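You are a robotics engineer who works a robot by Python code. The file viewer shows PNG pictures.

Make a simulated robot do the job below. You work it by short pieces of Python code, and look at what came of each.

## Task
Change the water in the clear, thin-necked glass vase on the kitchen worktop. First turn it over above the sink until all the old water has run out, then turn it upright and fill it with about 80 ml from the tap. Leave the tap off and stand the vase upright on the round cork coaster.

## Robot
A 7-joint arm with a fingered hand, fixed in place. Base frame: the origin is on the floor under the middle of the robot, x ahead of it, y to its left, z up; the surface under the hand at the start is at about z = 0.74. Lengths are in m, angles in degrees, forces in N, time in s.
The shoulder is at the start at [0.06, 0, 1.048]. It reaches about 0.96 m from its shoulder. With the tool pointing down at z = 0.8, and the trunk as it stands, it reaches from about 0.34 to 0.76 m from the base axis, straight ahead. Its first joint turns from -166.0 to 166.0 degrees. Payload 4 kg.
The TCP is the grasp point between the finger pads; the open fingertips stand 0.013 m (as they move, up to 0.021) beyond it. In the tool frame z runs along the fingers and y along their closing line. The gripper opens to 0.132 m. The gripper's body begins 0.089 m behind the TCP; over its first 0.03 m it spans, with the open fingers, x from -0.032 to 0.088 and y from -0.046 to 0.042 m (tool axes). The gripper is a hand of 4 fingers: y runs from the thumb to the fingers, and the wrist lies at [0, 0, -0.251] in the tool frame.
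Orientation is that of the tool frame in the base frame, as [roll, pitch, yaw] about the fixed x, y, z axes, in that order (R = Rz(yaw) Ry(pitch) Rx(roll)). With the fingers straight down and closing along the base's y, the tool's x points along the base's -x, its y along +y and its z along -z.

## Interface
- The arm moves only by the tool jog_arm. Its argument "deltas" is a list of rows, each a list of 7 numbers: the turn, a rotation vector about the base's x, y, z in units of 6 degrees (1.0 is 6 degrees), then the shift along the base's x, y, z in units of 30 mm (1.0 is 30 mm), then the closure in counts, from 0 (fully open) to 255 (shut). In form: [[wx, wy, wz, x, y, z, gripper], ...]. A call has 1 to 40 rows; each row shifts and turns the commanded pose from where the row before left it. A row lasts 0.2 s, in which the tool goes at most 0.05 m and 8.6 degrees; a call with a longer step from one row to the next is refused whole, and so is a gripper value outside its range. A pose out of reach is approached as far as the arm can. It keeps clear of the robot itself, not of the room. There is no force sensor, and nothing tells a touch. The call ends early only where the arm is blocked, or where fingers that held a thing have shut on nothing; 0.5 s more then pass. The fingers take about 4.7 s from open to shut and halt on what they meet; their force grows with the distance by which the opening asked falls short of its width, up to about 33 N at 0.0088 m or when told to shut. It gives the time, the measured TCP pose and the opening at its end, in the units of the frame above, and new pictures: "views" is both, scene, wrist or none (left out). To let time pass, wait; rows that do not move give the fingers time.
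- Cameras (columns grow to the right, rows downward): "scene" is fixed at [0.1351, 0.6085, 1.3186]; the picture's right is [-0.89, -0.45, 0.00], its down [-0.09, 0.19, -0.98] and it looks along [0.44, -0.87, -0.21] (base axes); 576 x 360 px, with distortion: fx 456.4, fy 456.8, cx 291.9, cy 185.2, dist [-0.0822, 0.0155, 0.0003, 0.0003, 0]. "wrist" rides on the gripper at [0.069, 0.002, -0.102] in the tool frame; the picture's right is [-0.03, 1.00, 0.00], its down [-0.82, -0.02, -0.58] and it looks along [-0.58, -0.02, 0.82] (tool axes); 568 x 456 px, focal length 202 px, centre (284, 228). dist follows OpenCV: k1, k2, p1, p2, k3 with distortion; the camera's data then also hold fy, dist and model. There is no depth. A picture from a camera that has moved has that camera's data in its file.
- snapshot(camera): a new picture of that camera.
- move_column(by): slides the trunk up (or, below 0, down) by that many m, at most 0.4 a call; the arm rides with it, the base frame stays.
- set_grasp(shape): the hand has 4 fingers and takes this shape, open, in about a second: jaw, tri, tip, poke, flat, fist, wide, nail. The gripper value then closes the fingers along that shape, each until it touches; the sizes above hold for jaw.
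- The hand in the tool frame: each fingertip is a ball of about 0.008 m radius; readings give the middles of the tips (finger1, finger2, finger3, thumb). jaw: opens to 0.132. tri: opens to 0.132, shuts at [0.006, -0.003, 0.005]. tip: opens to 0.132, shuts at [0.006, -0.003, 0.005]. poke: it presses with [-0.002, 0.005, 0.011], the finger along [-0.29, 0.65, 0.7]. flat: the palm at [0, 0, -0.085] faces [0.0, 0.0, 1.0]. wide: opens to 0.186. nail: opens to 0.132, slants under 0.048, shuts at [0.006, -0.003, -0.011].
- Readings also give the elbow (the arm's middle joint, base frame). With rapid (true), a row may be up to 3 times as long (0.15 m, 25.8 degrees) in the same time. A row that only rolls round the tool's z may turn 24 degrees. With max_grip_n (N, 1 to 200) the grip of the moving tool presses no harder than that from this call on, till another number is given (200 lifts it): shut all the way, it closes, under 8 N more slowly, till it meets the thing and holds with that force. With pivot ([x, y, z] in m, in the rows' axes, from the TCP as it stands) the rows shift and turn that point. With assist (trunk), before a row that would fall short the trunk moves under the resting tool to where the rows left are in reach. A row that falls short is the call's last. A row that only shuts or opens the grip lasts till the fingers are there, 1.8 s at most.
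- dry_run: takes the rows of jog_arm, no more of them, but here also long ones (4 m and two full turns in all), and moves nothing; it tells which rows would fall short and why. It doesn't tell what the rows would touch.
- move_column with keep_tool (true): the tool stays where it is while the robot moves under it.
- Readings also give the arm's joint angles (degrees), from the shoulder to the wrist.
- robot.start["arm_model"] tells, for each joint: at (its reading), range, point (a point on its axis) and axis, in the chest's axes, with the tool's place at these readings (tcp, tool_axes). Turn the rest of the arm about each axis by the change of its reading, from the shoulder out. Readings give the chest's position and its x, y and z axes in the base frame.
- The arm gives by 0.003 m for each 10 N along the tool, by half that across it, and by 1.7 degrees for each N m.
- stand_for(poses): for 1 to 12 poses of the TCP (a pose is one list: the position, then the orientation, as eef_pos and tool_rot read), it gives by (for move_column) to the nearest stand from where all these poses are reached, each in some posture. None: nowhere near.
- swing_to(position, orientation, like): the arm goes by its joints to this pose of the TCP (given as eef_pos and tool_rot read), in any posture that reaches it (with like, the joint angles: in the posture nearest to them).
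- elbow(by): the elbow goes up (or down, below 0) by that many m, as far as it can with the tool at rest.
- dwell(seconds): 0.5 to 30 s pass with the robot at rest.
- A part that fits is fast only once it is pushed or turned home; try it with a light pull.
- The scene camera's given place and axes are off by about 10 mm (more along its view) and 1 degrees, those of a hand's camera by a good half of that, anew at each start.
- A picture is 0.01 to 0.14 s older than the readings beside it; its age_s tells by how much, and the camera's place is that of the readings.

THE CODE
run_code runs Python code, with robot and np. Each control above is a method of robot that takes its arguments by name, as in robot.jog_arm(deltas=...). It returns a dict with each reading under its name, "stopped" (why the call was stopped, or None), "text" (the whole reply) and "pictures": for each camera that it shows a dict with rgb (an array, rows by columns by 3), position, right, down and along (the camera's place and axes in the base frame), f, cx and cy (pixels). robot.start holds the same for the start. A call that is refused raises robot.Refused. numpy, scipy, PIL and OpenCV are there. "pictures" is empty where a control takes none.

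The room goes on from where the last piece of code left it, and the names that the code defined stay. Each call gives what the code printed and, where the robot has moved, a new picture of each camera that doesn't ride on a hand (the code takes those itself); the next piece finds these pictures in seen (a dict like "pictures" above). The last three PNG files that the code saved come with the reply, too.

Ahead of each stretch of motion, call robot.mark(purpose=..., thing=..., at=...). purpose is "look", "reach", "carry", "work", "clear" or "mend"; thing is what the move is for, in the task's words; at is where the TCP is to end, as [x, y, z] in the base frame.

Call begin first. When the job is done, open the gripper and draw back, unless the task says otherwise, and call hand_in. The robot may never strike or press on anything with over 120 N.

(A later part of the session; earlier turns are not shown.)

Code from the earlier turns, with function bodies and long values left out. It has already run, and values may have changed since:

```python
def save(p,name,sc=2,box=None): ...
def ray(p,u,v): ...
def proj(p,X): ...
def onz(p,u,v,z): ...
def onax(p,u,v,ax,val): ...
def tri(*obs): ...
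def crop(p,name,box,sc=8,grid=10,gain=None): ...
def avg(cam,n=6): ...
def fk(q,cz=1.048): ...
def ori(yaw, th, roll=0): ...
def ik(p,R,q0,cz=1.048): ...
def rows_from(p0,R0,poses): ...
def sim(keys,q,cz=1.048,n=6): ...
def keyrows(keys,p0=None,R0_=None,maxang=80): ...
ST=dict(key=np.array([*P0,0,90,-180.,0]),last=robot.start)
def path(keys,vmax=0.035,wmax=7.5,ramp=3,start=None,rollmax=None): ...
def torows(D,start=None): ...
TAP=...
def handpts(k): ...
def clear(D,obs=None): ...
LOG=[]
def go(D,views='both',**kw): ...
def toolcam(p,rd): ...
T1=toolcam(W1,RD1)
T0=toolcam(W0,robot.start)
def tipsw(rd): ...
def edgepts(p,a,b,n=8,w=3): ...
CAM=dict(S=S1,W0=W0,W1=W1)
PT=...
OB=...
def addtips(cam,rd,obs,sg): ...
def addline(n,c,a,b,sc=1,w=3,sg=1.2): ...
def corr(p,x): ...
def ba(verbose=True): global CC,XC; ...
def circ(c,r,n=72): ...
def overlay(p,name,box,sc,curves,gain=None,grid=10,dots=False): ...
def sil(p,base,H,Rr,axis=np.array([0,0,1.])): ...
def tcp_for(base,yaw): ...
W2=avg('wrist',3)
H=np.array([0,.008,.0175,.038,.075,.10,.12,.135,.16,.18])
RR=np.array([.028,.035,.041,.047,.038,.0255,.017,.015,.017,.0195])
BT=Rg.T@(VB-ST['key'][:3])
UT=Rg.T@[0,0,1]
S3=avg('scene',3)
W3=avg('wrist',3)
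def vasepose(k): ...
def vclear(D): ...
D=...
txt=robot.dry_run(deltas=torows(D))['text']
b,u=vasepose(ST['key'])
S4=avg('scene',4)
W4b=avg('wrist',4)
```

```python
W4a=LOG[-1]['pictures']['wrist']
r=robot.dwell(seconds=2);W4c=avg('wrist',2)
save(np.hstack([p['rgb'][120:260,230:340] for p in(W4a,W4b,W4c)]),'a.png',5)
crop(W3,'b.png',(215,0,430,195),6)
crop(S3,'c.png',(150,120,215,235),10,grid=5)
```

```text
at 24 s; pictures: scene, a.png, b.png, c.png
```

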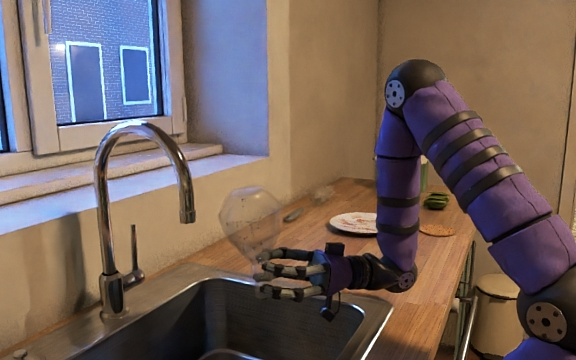

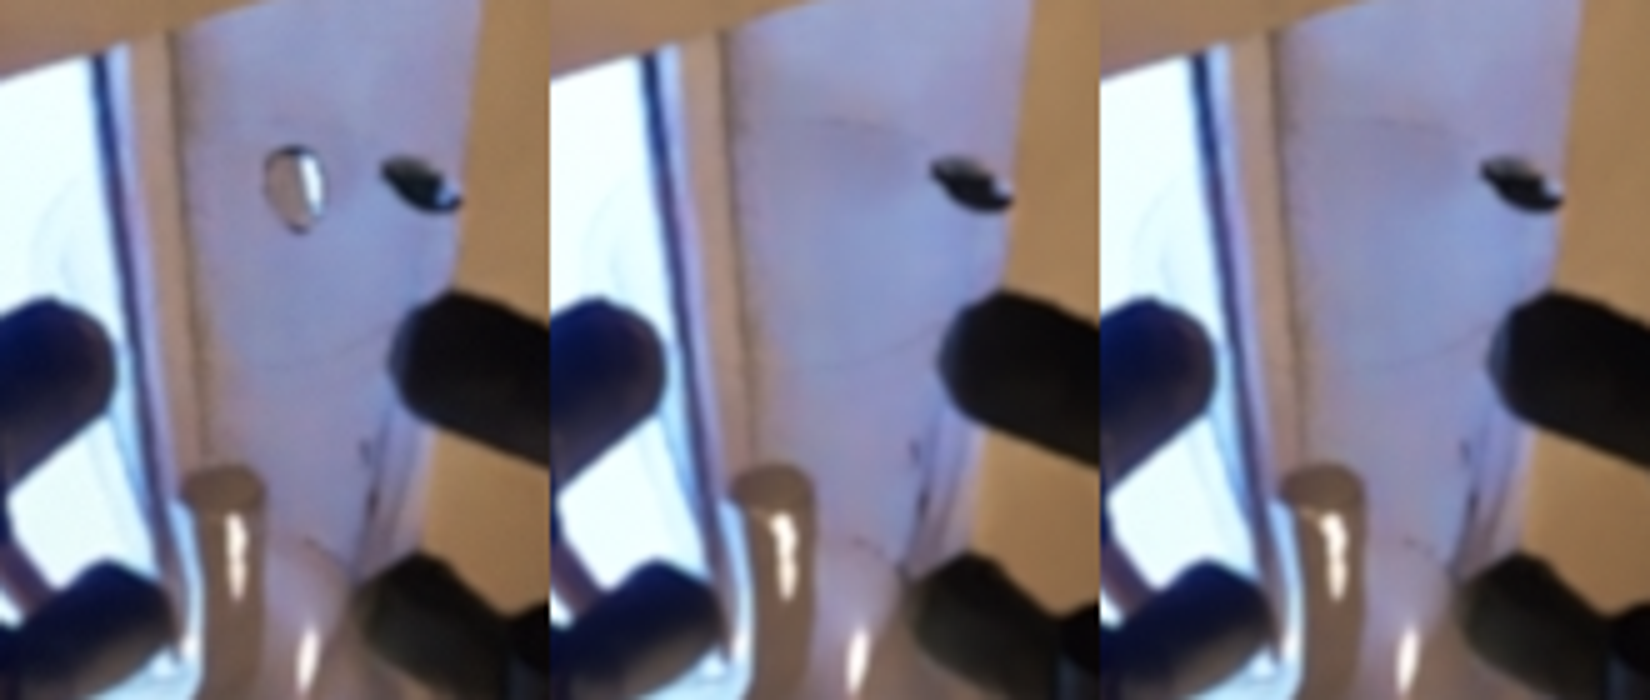

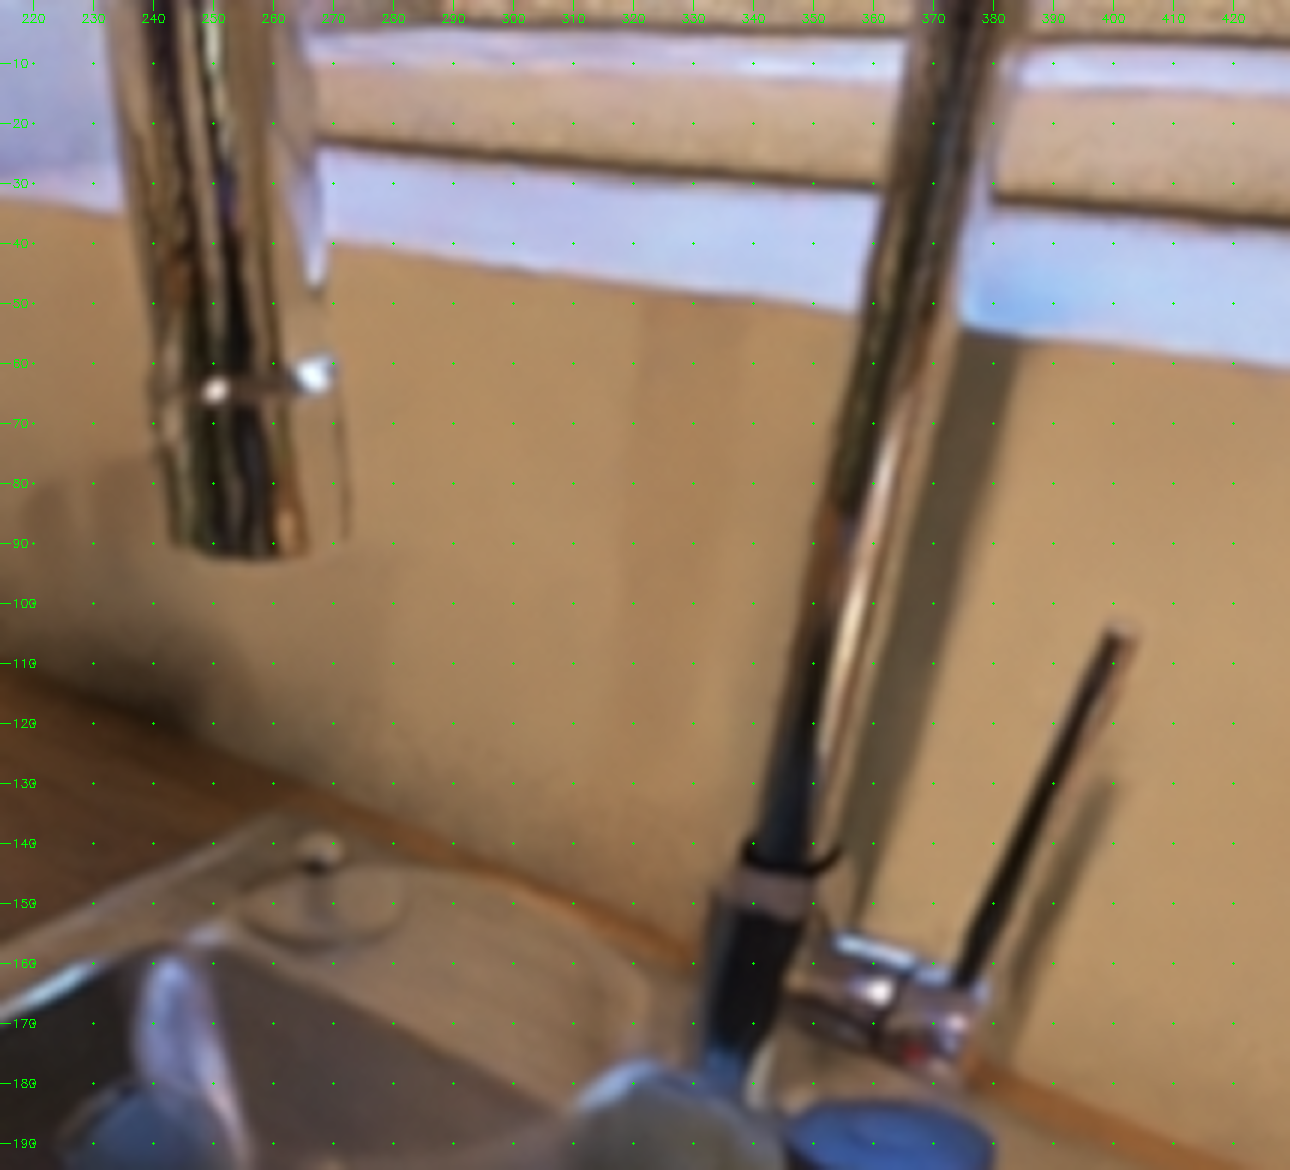

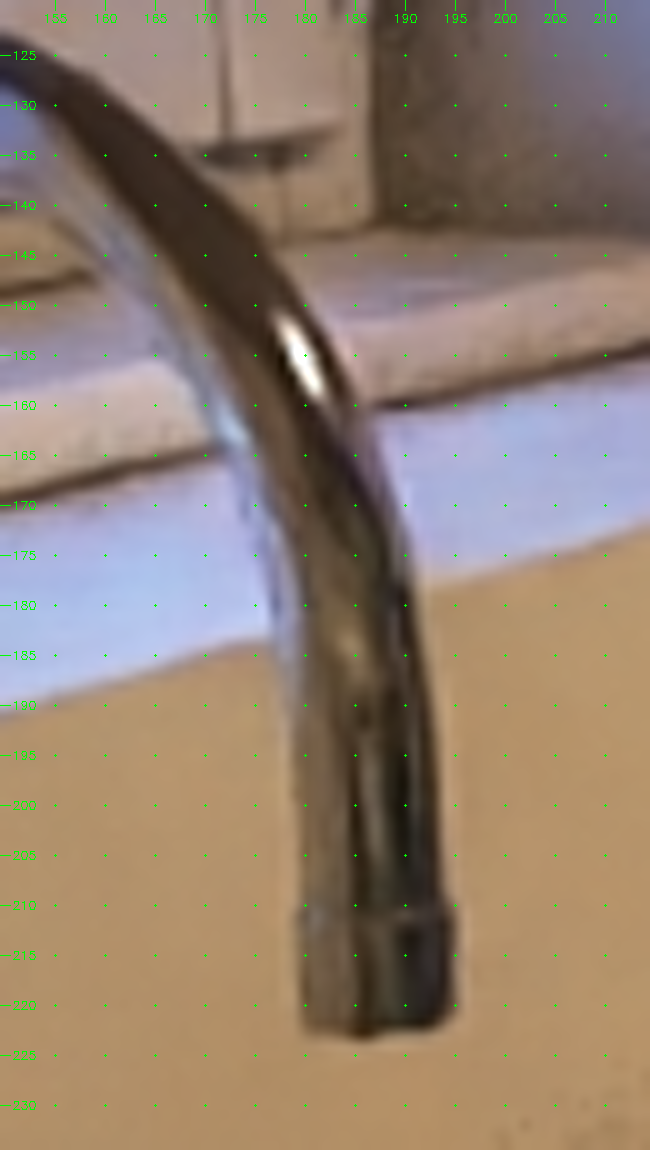

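```python
CAM.update(W2=W2,W3=W3,W4=W4b)
PT.update(spout=[.589,.072,1.115],drain=[.57,.072,.74],lbase=[.779,.013,.98],sillc=[.85,.53,1.1])
OB+=[('spout','S',187.4,221.2,.5),('spout','W3',257.7,88.3,.8),('spout','W4',274,218.5,1),('spout','W0',282,216.8,1),
('ltip','W3',401.3,104.3,.7),('red','W3',367,175,1),('red','W4',123.8,68.8,.7),('red','W2',70,204.5,1.2),('ring','W3',346.5,140.7,1),
('drain','W0',282.5,135.5,.7),('drain','W3',276.3,290,1),('water','W2',285,298,1),('mouth','W2',279,167.5,2),
('lbase','S',134.6,269.7,1),('lbase','W3',376,163,1),('lbase','W4',127.5,85,1),('lbase','W1',101,148.5,1.5),('sillc','W4',327,106.5,1),('sillc','W3',203,31,1),('sillc','W0',531,320,1.5)]
addline('sill','W3',(275,40.5),(350,51));addline('sill','W3',(390,56),(560,79));addline('sill','W2',(20,143),(1200,65),2.5);addline('sill','W4',(20,423),(140,383),2,sg=2)
ba(False)
sp=PT['spout']
cv=[(circ(sp+[0,0,h],.012),(255,0,0)) for h in(0,.02,.045)]+[(sp+np.outer(np.linspace(-.2,.07,50),[0,0,1]),(255,255,0))]
overlay(CC['S'],'a.png',(150,160,215,250),10,cv);overlay(CC['W3'],'b.png',(215,0,300,130),7,cv)
overlay(CC['W3'],'c.png',(225,200,345,350),7,[(circ(PT['drain'],.043),(255,0,0))])
for n,c,u_,v_,sg in OB:
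    if n in('spout','drain','ltip'):print(n,c,(proj(CC[c],PT[n])[0]-[u_,v_]).round(1))
```

```text
scene [-0.0047 -0.0042 -0.0054] [-0.3457  0.5099  0.4555] wrist [0.0014 0.0002 0.002 ] [-0.0171  0.1582 -0.0155]
{'ltip': array([0.7781, 0.0069, 1.0676]), 'red': array([0.7629, 0.0147, 0.9614]), 'water': array([ 0.5975, -0.2466,  0.928 ]), 'mouth': array([ 0.5976, -0.2466,  1.0905]), 'ring': array([0.7793, 0.0723, 0.9961]), 'hole': array([ 0.7536, -0.5933,  0.9278]), 'spout': array([0.5885, 0.0731, 1.1168]), 'drain': array([0.5765, 0.072 , 0.7198]), 'lbase': array([0.7786, 0.014 , 0.9775]), 'sillc': array([0.8508, 0.5526, 1.1007])} {'zt': np.float64(0.9114), 'xw': np.float64(0.8469), 'ys': np.float64(-0.1964), 'xb': np.float64(0.8266), 'zs': np.float64(1.1011), 'xf': np.float64(0.2164), 'yl': np.float64(0.8434), 'xsf': np.float64(0.5998)}
ltip S [ 0.  -0.1]
ltip W0 [0.4 0.3]
ltip W1 [-0.1  0.4]
spout S [ 0.1 -0.1]
spout W3 [-0.   0.2]
spout W4 [ 0.2 -0. ]
spout W0 [0.2 0.5]
ltip W3 [0.3 0. ]
drain W0 [-0.1  0.7]
drain W3 [-1.1  0.6]
at 24 s; pictures: a.png, b.png, c.png
```

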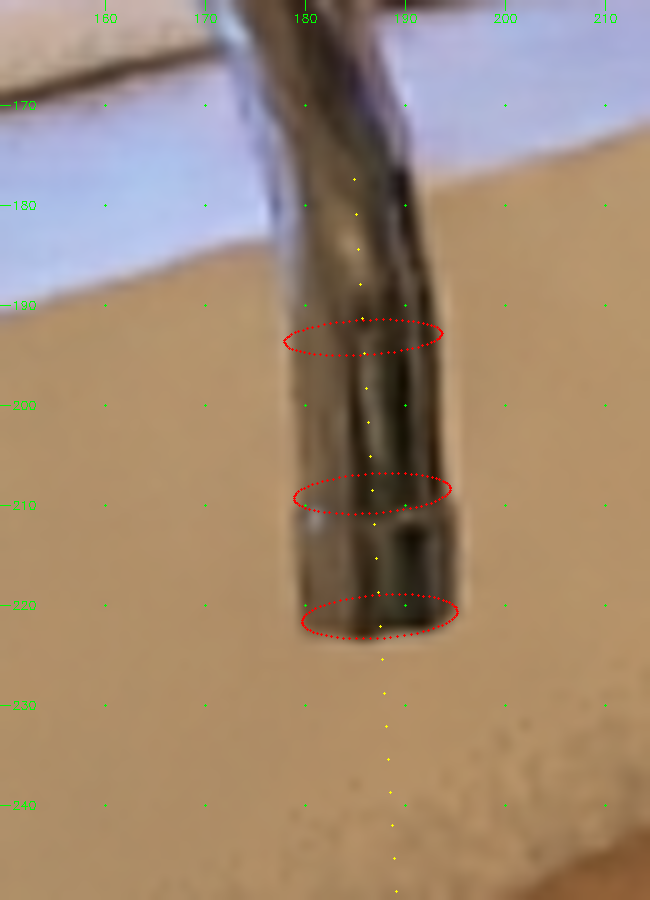

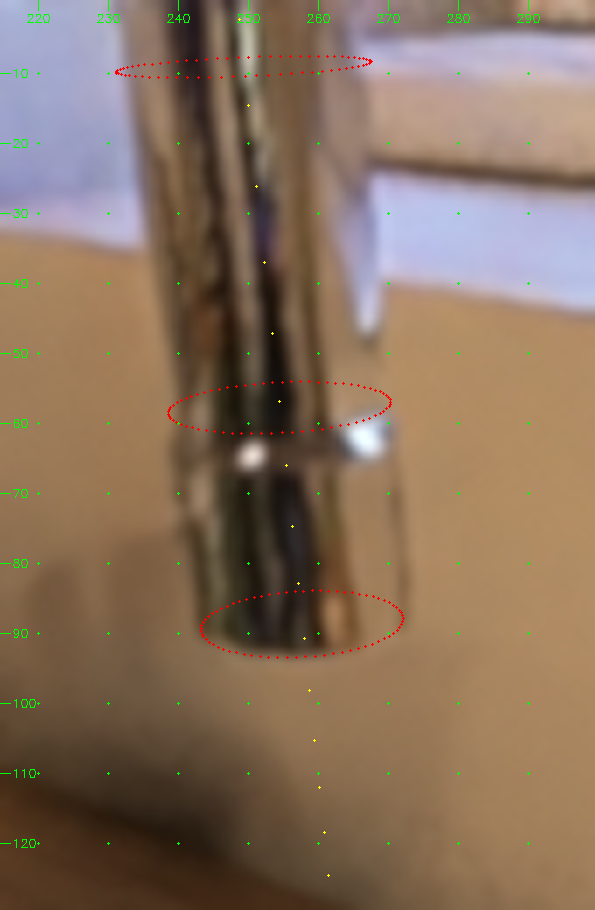

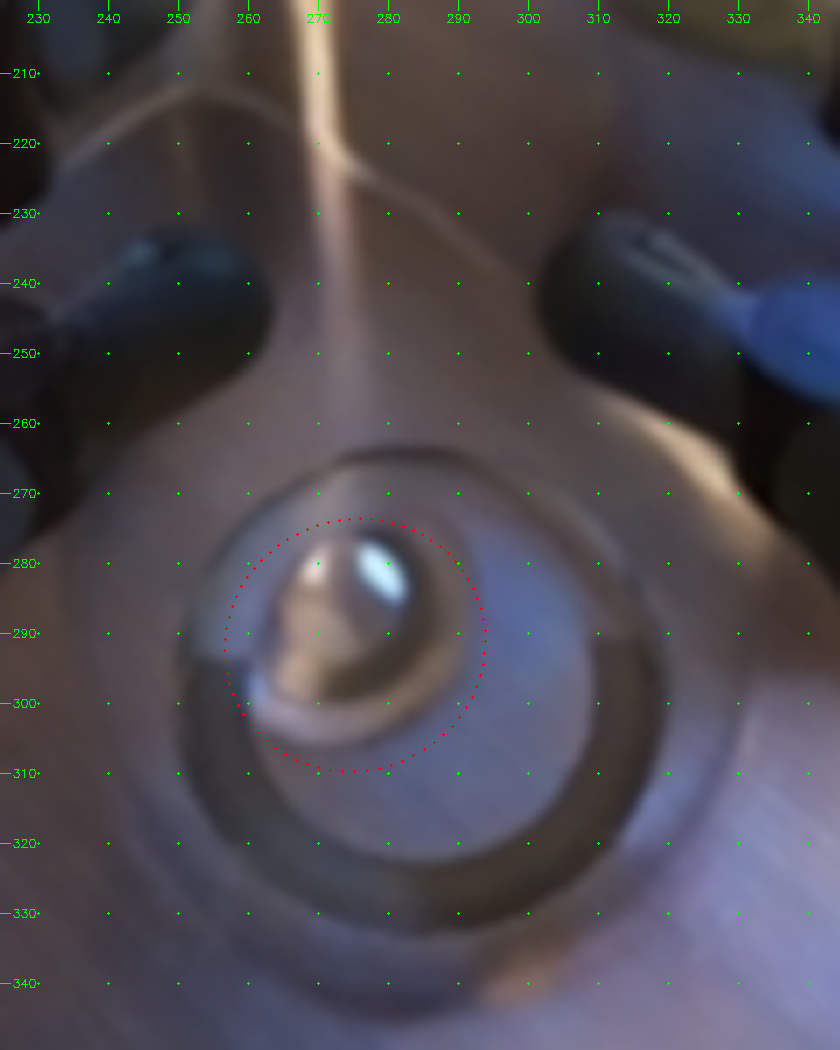

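```python
SP=np.array([.5885,.0728]);YS=42
GS=tcp_for([*SP,.74],YS)
D=path([[.497,-.002,1.012,45,5,135,255],[.52,.01,.995,44,14,70,255],[.572,.058,.932,YS,15,0,255]],vmax=.025,wmax=8.2,ramp=3)
print(len(D),clear(D).min(),vclear(D).min());txt=robot.dry_run(deltas=torows(np.vstack([D,[*GS,YS,15,0,255]])))['text'];print(txt)
for k in D[::4]:
    b,u=vasepose(k);print(b,np.degrees(np.arccos(u[2])).round(),k[:3]-ori(*k[3:6])[:,2]*.251)
if txt.startswith('every') and vclear(D).min()>.028:
    robot.mark(purpose='carry',thing='glass vase: upright, into the sink under the tap',at=GS.tolist())
    r=go(D)
    S5=avg('scene',3);W5=avg('wrist',3);RD5=r
    print(r['fingertips'])
    save(S5,'s.png',3);save(W5,'w.png',2.5)
```

```text
26 0.101 0.041
every row is in reach
fingertips at the last pose, as now bent (base frame): [[0.608, 0.06, 0.901], [0.6, 0.057, 0.866], [0.573, 0.086, 0.866], [0.578, 0.094, 0.902]]
[0.5077 0.0171 1.1618] 172.0 [ 0.319  -0.178   0.9876]
[0.4819 0.0708 1.1391] 150.0 [ 0.3183 -0.1795  1.0179]
[0.452  0.1159 1.0785] 119.0 [ 0.3226 -0.1773  1.0415]
[0.442 0.131 0.997] 88.0 [ 0.3349 -0.1675  1.0559]
[0.4588 0.1152 0.9125] 58.0 [ 0.3497 -0.1546  1.0517]
[0.5092 0.0863 0.8354] 27.0 [ 0.3698 -0.1317  1.028 ]
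[0.5694 0.062  0.7906] 2.0 [ 0.3901 -0.1063  0.9994]
t 30.0 stopped None pos [0.5734, 0.0597, 0.932] err [0.0014 0.0017 0.    ] [ 0.    0.27 -0.02] w 0.0323 q [4.1, 38.8, -15.0, 132.6, 119.6, 77.9, -76.4] elbow [0.3199, -0.0286, 1.3132] chest 1.0481
[[0.0176, 0.0235, 0.0045], [-0.0183, 0.0201, 0.005], [-0.0182, -0.0199, 0.0043], [0.0192, -0.0226, 0.0044]]
at 30 s; pictures: scene, s.png, w.png
```

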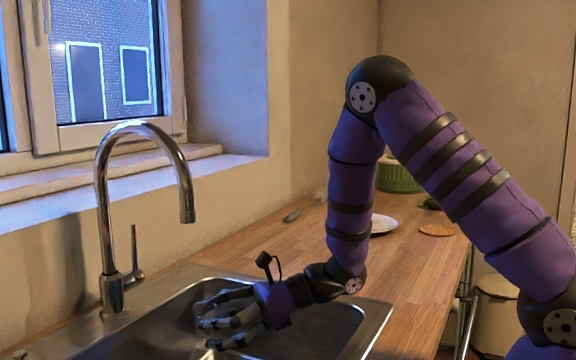

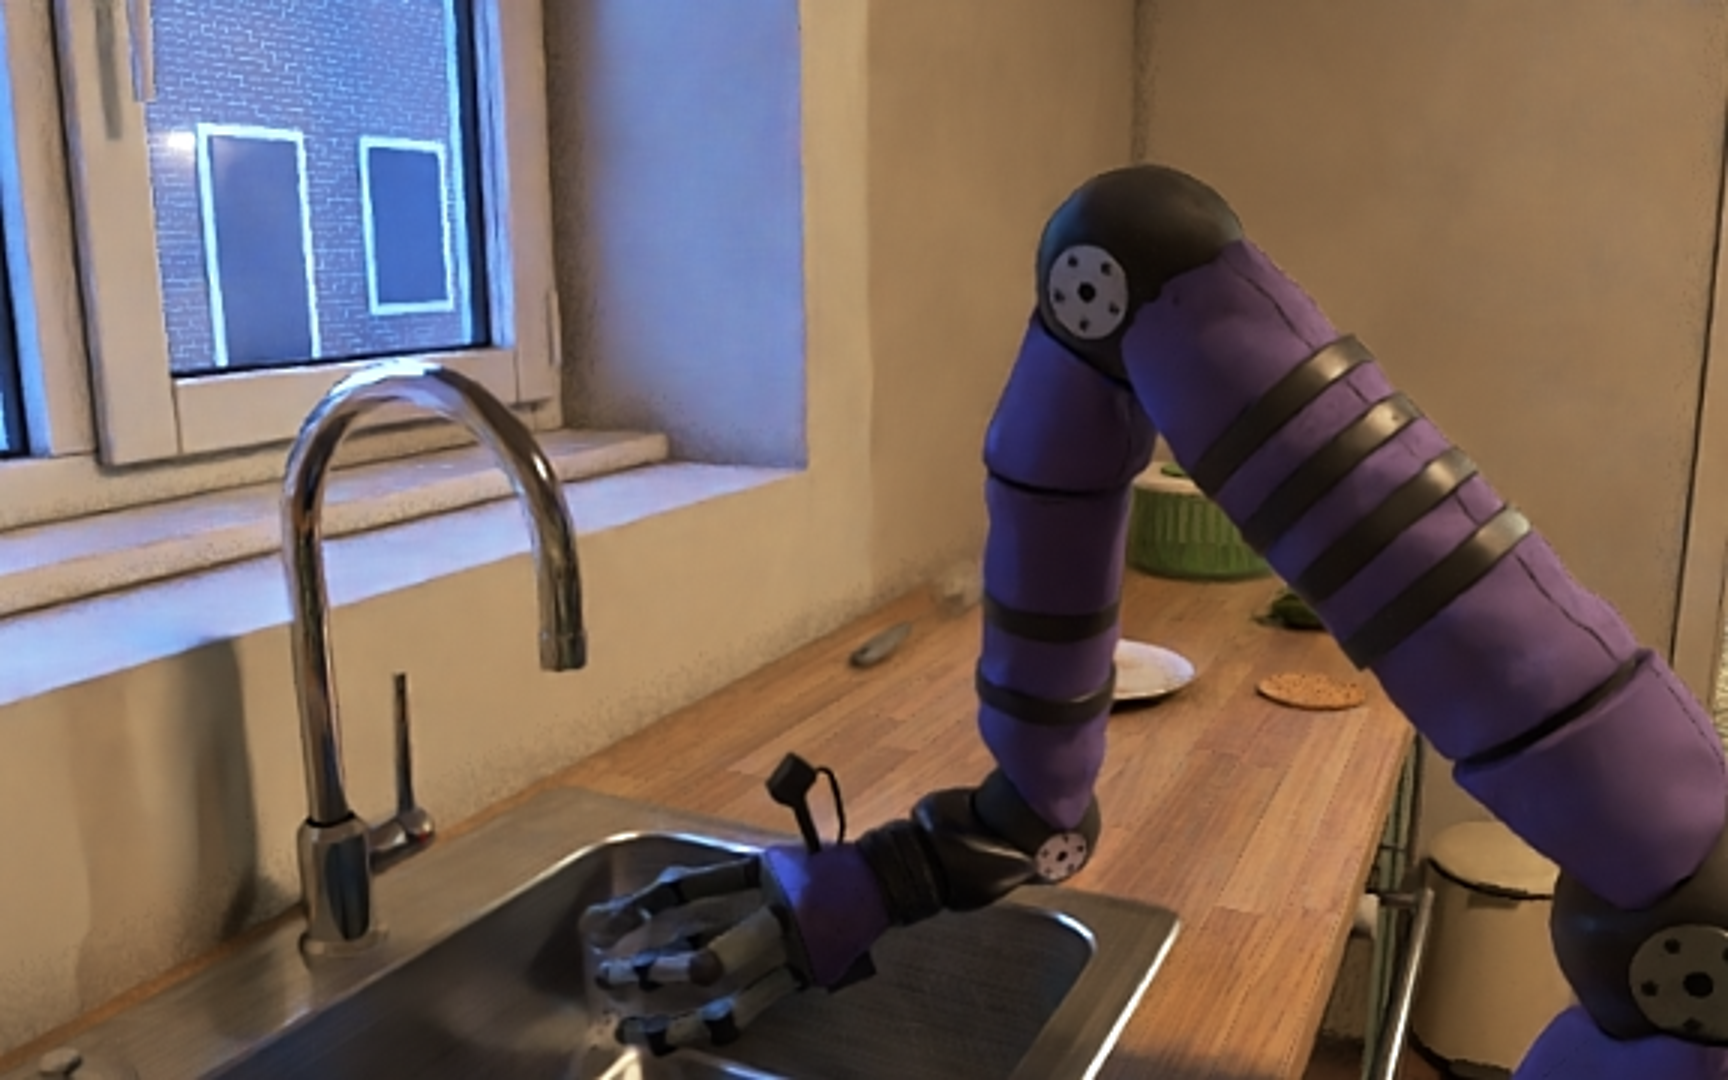

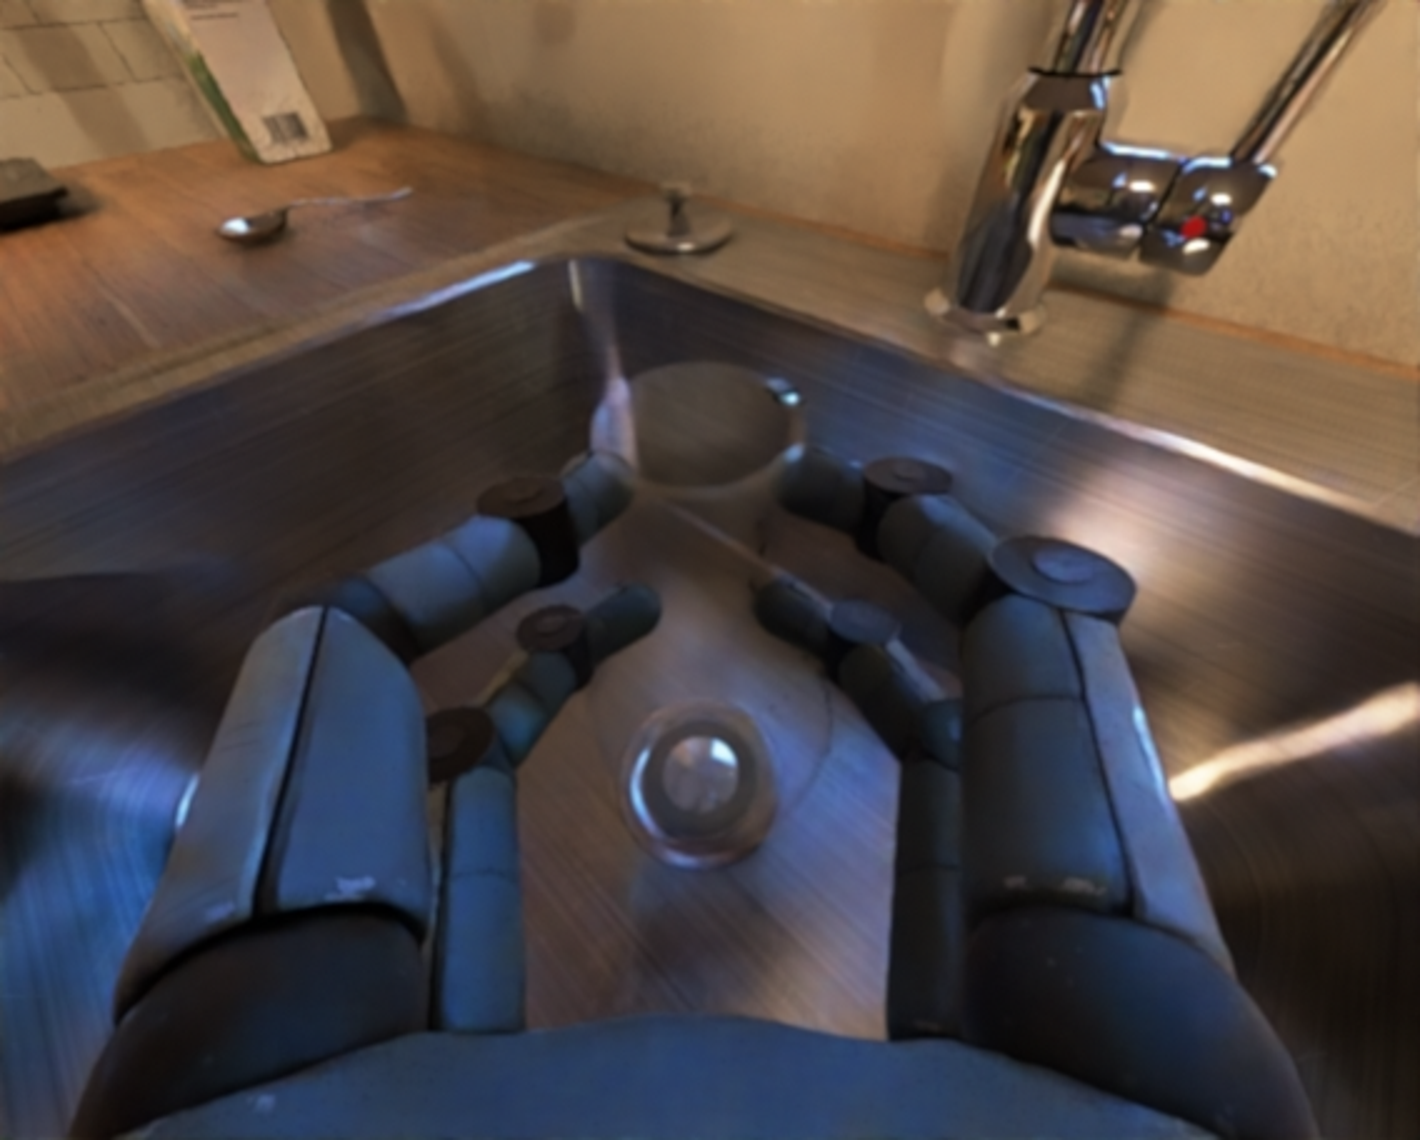

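```python
C5=corr(W5,XC);b,u=vasepose(ST['key'])
print(tri((C5,280,313.5),(CC['W0'],282.5,135.8)), tri((C5,280,309),(CC['W0'],282.2,136.2)))
for z in(.72,.73,.74,.75):
    print(z,np.linalg.norm(onz(C5,248.3,314,z)-onz(C5,311.5,314,z)),np.linalg.norm(onz(CC['W0'],265,135.5,z)-onz(CC['W0'],299.5,135.5,z)),onz(C5,280,313.5,z),onz(CC['W0'],282.5,135.8,z))
overlay(C5,'a.png',(215,130,355,360),5,[(sil(C5,b,H,RR,u),(255,0,0)),(circ(b+u*.18,.0195),(255,0,0)),(circ(b+u*.038,.047),(255,255,0))],gain=2.5)
crop(W5,'b.png',(230,250,340,360),9,gain=2.5)
crop(W5,'c.png',(360,0,568,150),6)
```

```text
(array([0.5741, 0.0723, 0.7192]), [0.0016, 0.0016]) (array([0.5729, 0.0716, 0.7392]), [0.0, 0.0])
0.72 0.09127760366150373 0.09444950406299643 [0.5723 0.072  0.72  ] [0.5756 0.0723 0.72  ]
0.73 0.08827703193460133 0.09287133238571015 [0.5703 0.0698 0.73  ] [0.5737 0.0724 0.73  ]
0.74 0.08527646020769909 0.09129316070842383 [0.5684 0.0675 0.74  ] [0.5717 0.0725 0.74  ]
0.75 0.08227588848079677 0.08971498903113756 [0.5665 0.0652 0.75  ] [0.5698 0.0726 0.75  ]
at 30 s; pictures: a.png, b.png, c.png
```

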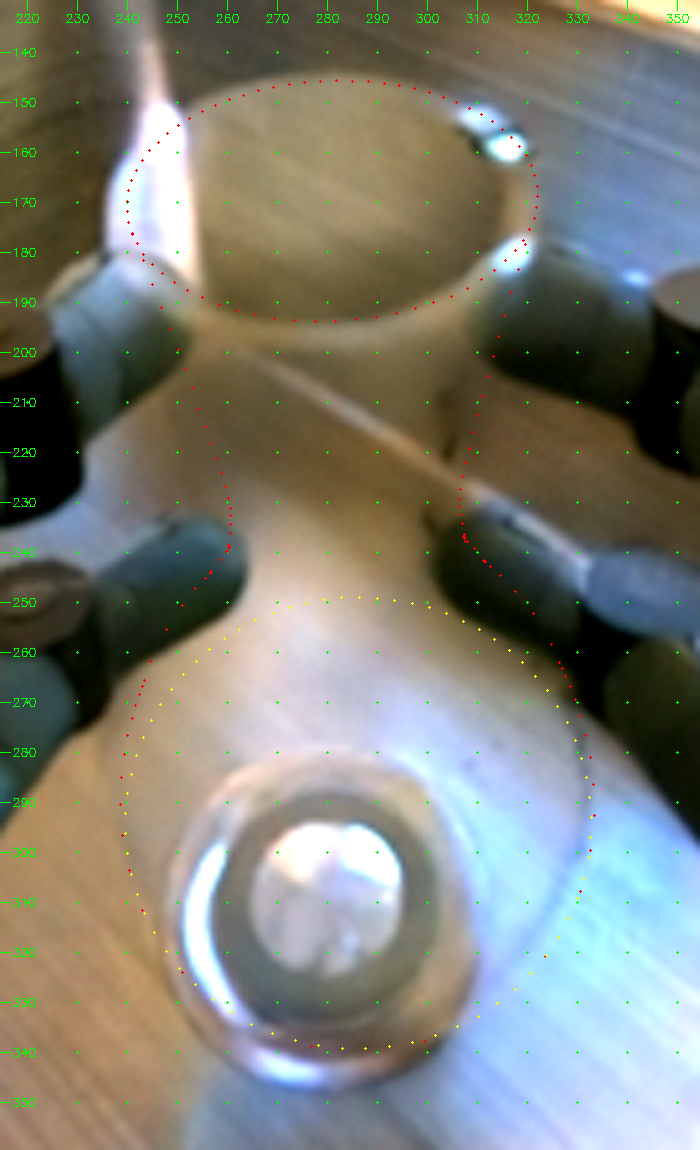

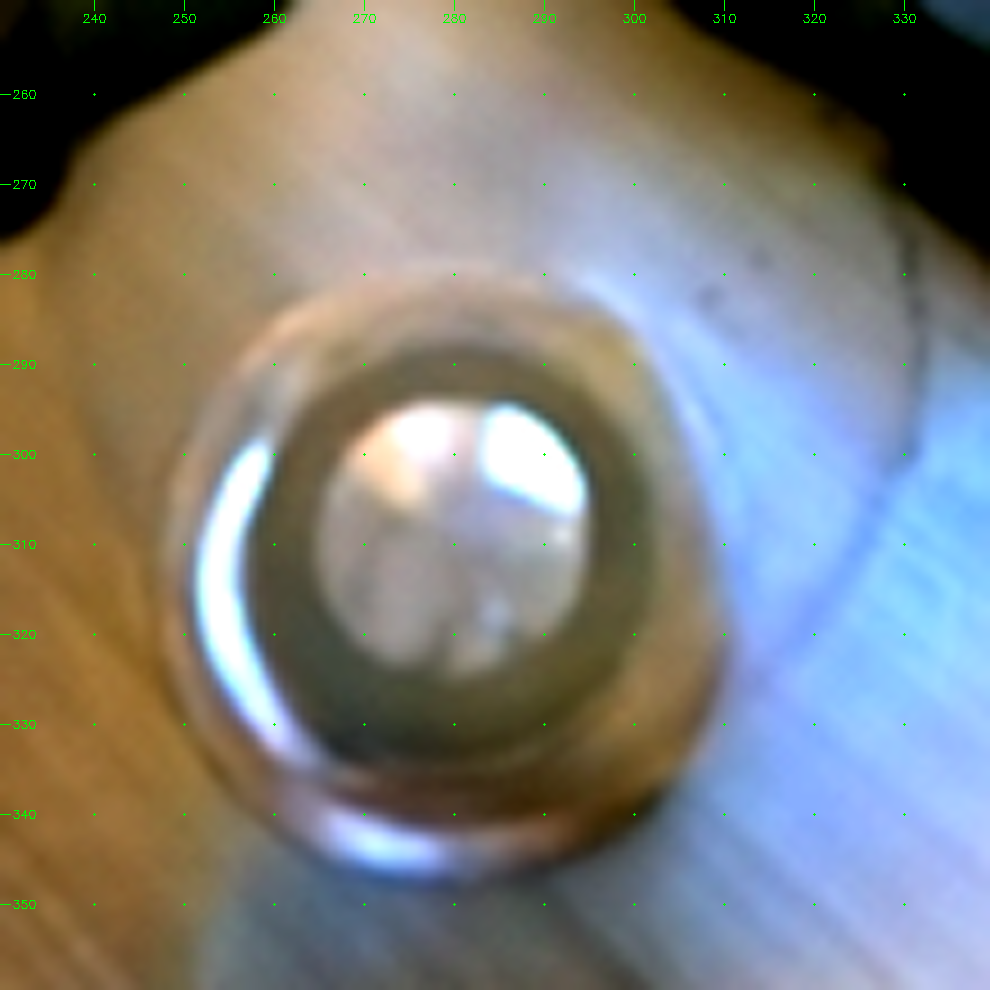

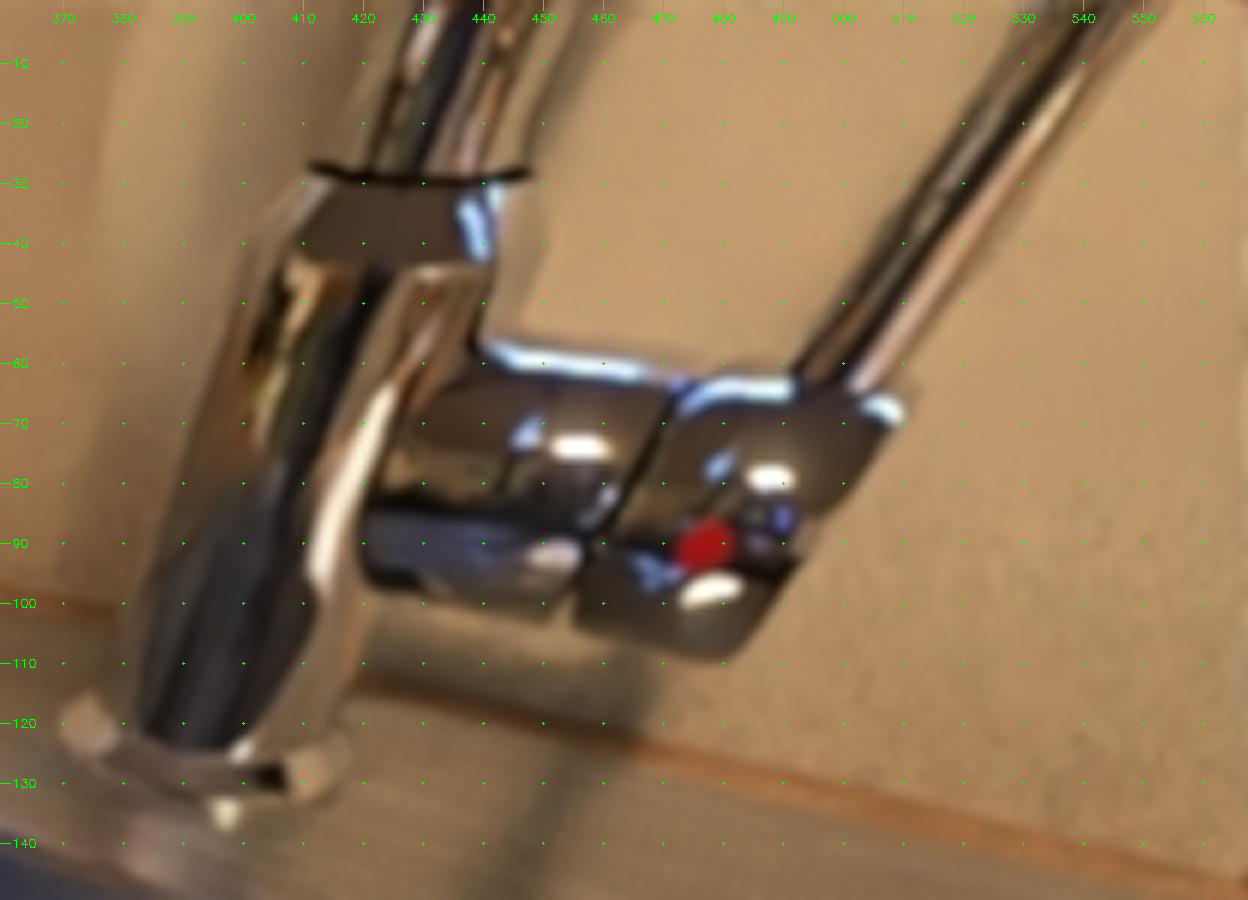

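```python
GS=tcp_for([SP[0]-.0003,SP[1]-.001,.7385],YS)
D=path([[GS[0]-.001,GS[1]-.001,GS[2]+.016,YS,15,0,255],[GS[0],GS[1],GS[2]+.004,YS,15,0,255]],vmax=.015,ramp=1)
D=np.vstack([D,[*(GS+[0,0,.0015]),YS,15,0,255],[*GS,YS,15,0,255]])
print(D[:,:3])
robot.mark(purpose='carry',thing='glass vase: stand it in the sink under the tap',at=GS.tolist())
r=go(D)
S6=avg('scene',3);W6=avg('wrist',3);RD6=r
print(r['fingertips'])
def campos(p):
    k=ST['key'];return p['position']-(k[:3]+ori(*k[3:6])@[.069,.002,-.102])
print(campos(W6))
save(W6,'w.png',2);crop(W6,'a.png',(215,130,355,380),4,gain=2.5);crop(W5,'b.png',(215,130,355,380),4,gain=2.5)
```

```text
[[0.575  0.0604 0.9271]
 [0.58   0.0645 0.9164]
 [0.5836 0.0675 0.9049]
 [0.5853 0.0692 0.8926]
 [0.5857 0.0695 0.8864]
 [0.5857 0.0695 0.8839]
 [0.5857 0.0695 0.8824]]
t 31.5 stopped None pos [0.5855, 0.0724, 0.8845] err [-0.0002  0.0029  0.0021] [ 0.35 -0.35  0.1 ] w 0.0323 q [2.7, 47.7, -13.8, 128.8, 124.3, 81.3, -80.5] elbow [0.3568, -0.0204, 1.2704] chest 1.0479
[[0.0176, 0.0235, 0.0045], [-0.0183, 0.0201, 0.005], [-0.0182, -0.0199, 0.0043], [0.0192, -0.0226, 0.0044]]
[-0.0017  0.0012  0.0015]
at 32 s; pictures: scene, w.png, a.png, b.png
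```

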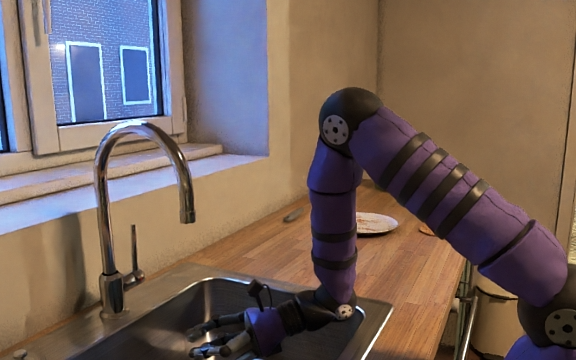

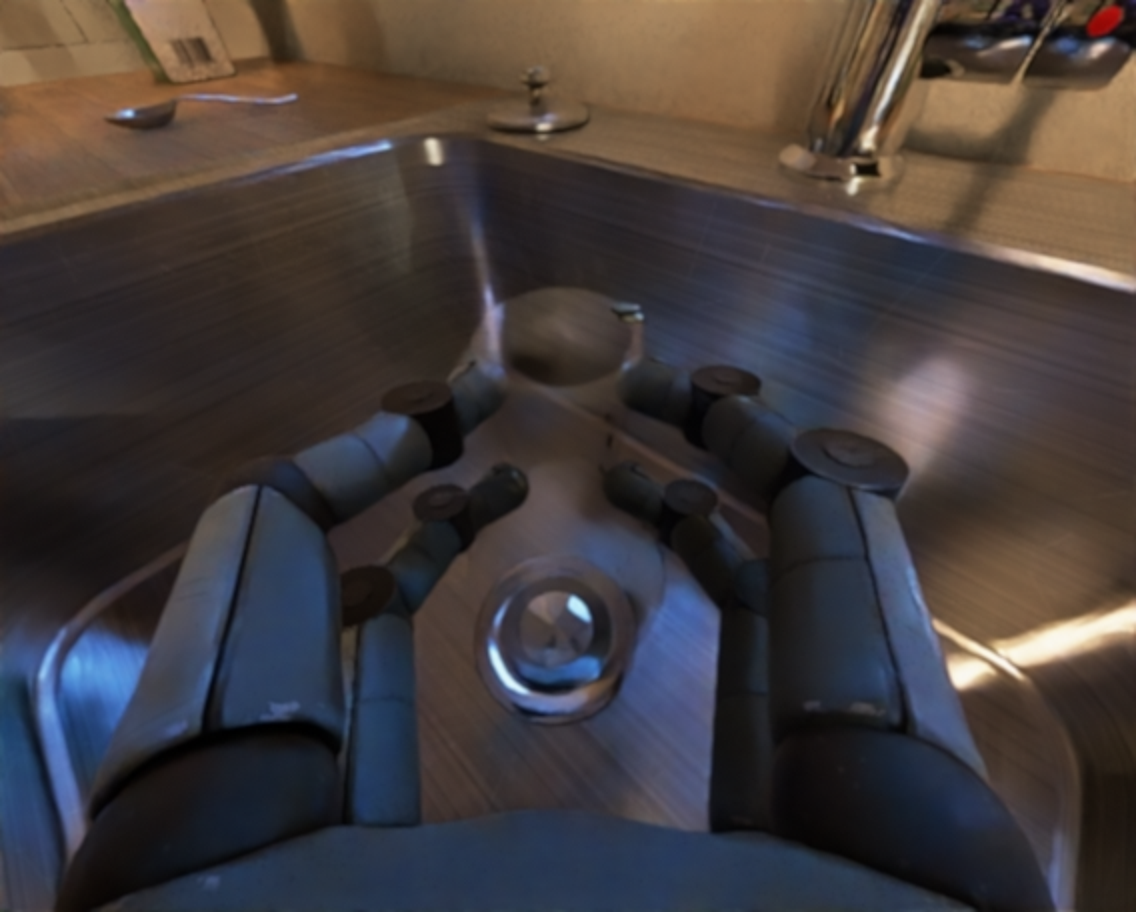

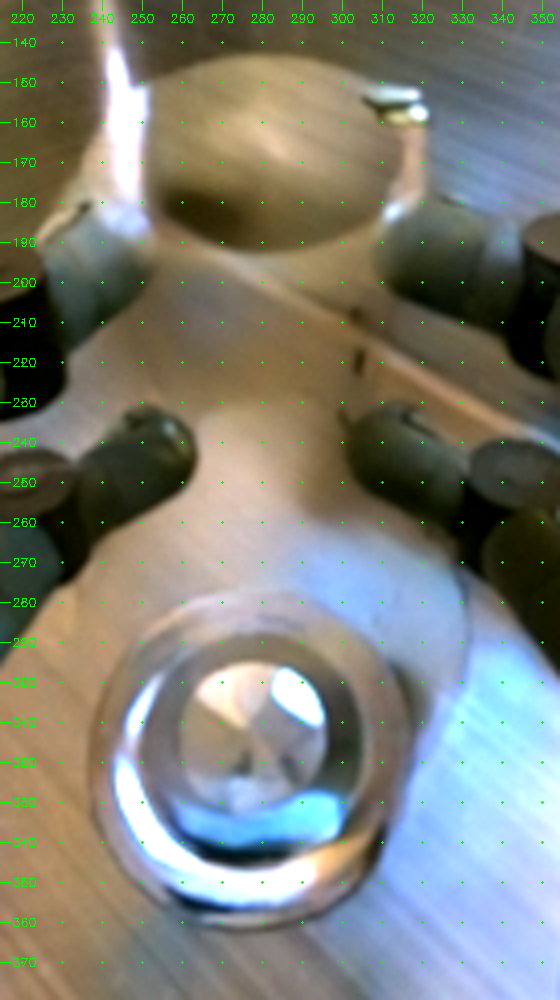

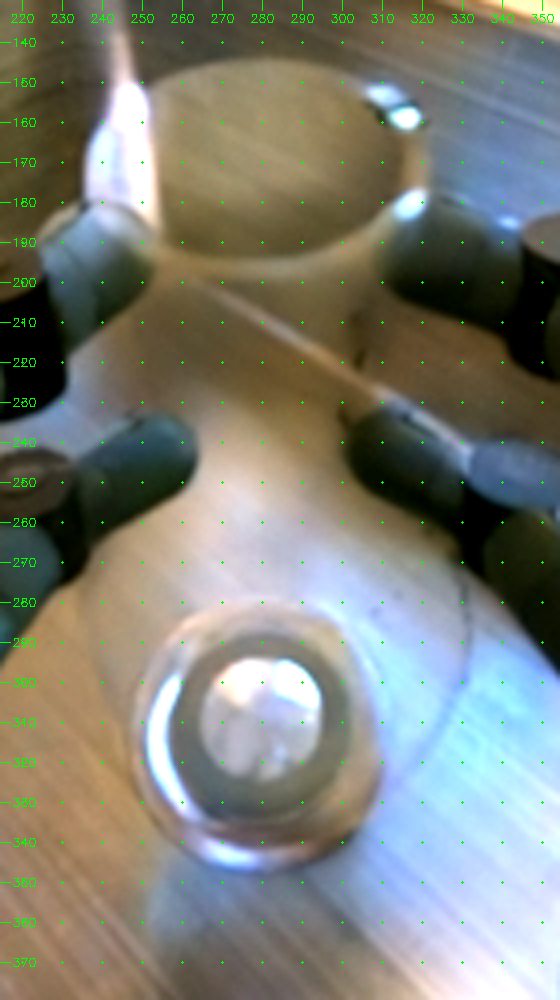

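```python
robot.mark(purpose='clear',thing='glass vase',at=GS.tolist())
k=ST['key'].copy();k[6]=125
r=go(np.array([k]))
S7=avg('scene',3);W7=avg('wrist',4);RD7=r
VS=np.array([*SP,.741]);C7=corr(W7,XC)
overlay(C7,'a.png',(195,120,375,380),5,[(sil(C7,VS,H,RR),(255,0,0)),(circ(VS+[0,0,.18],.0195),(255,0,0)),(circ(VS+[0,0,.038],.047),(255,255,0))],gain=2.5)
overlay(corr(S7,XC),'b.png',(160,290,260,360),10,[(circ(VS+[0,0,.18],.0195),(255,0,0))],gain=2.5)
print(campos(W7))
TAP=[(np.array([.5885,.0728,z]),.012) for z in np.arange(1.12,1.171,.008)]+[(np.array([.684-.0955*np.cos(a),.0725,1.17+.0955*np.sin(a)]),.0115) for a in np.linspace(0,np.pi,40)]+[(np.array([.7793,.0723,z]),.0115 if z>1 else .021) for z in np.arange(.92,1.17,.008)]
def handpts(k):
    h=0.008+0.066*(1-k[6]/255);L=[];dj=np.interp(h,[.008,.023,.053,.074],[.029,.039,.057,.066]);mj=np.interp(h,[.008,.023,.053],[.045,.049,.056])
    for sx in (-1,1):
        for sy in (-1,1):
            L+=[([.018*sx,h*sy,.005],.008),([.018*sx,dj*sy,-.02],.011),([.018*sx,(dj+mj)/2*sy,-.036],.01),([.018*sx,mj*sy,-.052],.013),([.018*sx,.035*sy,-.08],.014),([.015*sx,.026*sy,-.11],.021)]
    L+=[([0,0,z],.036) for z in (-.14,-.17)]+[([0,0,-.21],.042),([0,0,-.251],.048),([.072,0,-.106],.022),([.06,0,-.13],.012),([-.04,0,-.145],.02)]
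    R=ori(*k[3:6]);return np.array([R@np.array(p)+k[:3] for p,r in L]),np.array([r for p,r in L])
LP=PT['lbase']+(PT['ltip']-PT['lbase'])*.86;print(LP)
def camat(k):
    R=ori(*k[3:6]);q=dict(W7);q['position']=k[:3]+R@[.069,.002,-.102]
    for n in('right','down','along'):q[n]=R@(T0[n]+T1[n])/2
    return corr(q,XC)
for yaw in(10,15,20,25,30):
  for th in(45,52):
    for roll in(0,10,20):
        R=ori(yaw,th,roll);k=np.array([*(LP-R@[.018,0,.004]),yaw,th,roll,215])
        print(yaw,th,roll,proj(camat(k),VS+[0,0,.025]).round(),proj(camat(k),VS+[0,0,.18]).round(),clear([k]),R[:,1].round(2))
```

```text
t 32.9 stopped None pos [0.5855, 0.0709, 0.8829] err [-0.0002  0.0014  0.0005] [ 0.21 -0.08 -0.01] w 0.0665 q [2.7, 47.9, -13.7, 128.8, 124.3, 81.2, -80.5] elbow [0.3561, -0.0228, 1.2689] chest 1.0478
[-0.0016  0.0006 -0.0001]
[0.7781 0.0079 1.055 ]
10 45 0 [[234. 339.]] [[197. 393.]] [0.018] [ 0.17 -0.98  0.  ]
10 45 10 [[266. 342.]] [[235. 396.]] [0.015] [ 0.05 -0.99 -0.12]
10 45 20 [[298. 342.]] [[273. 398.]] [0.014] [-0.07 -0.97 -0.24]
10 52 0 [[237. 315.]] [[205. 365.]] [0.016] [ 0.17 -0.98  0.  ]
10 52 10 [[266. 318.]] [[240. 369.]] [0.013] [ 0.04 -0.99 -0.11]
10 52 20 [[295. 318.]] [[274. 371.]] [0.012] [-0.1  -0.97 -0.21]
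15 45 0 [[226. 334.]] [[183. 383.]] [0.021] [ 0.26 -0.97  0.  ]
15 45 10 [[258. 337.]] [[222. 388.]] [0.018] [ 0.14 -0.98 -0.12]
15 45 20 [[290. 338.]] [[259. 391.]] [0.016] [ 0.01 -0.97 -0.24]
15 52 0 [[229. 310.]] [[193. 357.]] [0.019] [ 0.26 -0.97  0.  ]
15 52 10 [[258. 314.]] [[227. 363.]] [0.016] [ 0.12 -0.99 -0.11]
15 52 20 [[287. 315.]] [[261. 366.]] [0.014] [-0.02 -0.98 -0.21]
20 45 0 [[219. 328.]] [[171. 373.]] [0.024] [ 0.34 -0.94  0.  ]
20 45 10 [[250. 332.]] [[209. 379.]] [0.021] [ 0.22 -0.97 -0.12]
20 45 20 [[281. 334.]] [[246. 383.]] [0.019] [ 0.09 -0.97 -0.24]
20 52 0 [[222. 305.]] [[181. 349.]] [0.023] [ 0.34 -0.94  0.  ]
20 52 10 [[251. 310.]] [[216. 355.]] [0.019] [ 0.21 -0.97 -0.11]
20 52 20 [[279. 312.]] [[249. 359.]] [0.016] [ 0.07 -0.98 -0.21]
25 45 0 [[212. 321.]] [[160. 361.]] [0.028] [ 0.42 -0.91  0.  ]
25 45 10 [[243. 326.]] [[198. 369.]] [0.024] [ 0.3  -0.94 -0.12]
25 45 20 [[273. 329.]] [[234. 374.]] [0.021] [ 0.18 -0.95 -0.24]
25 52 0 [[215. 299.]] [[170. 339.]] [0.026] [ 0.42 -0.91  0.  ]
25 52 10 [[244. 305.]] [[205. 347.]] [0.022] [ 0.29 -0.95 -0.11]
25 52 20 [[271. 307.]] [[237. 352.]] [0.019] [ 0.15 -0.97 -0.21]
30 45 0 [[206. 314.]] [[151. 349.]] [0.03] [ 0.5  -0.87  0.  ]
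30 45 10 [[236. 320.]] [[188. 358.]] [0.028] [ 0.39 -0.91 -0.12]
30 45 20 [[266. 323.]] [[223. 364.]] [0.024] [ 0.26 -0.93 -0.24]
30 52 0 [[209. 293.]] [[160. 328.]] [0.029] [ 0.5  -0.87  0.  ]
30 52 10 [[237. 299.]] [[194. 338.]] [0.025] [ 0.37 -0.92 -0.11]
30 52 20 [[264. 303.]] [[227. 344.]] [0.021] [ 0.24 -0.95 -0.21]
at 33 s; pictures: scene, a.png, b.png
```

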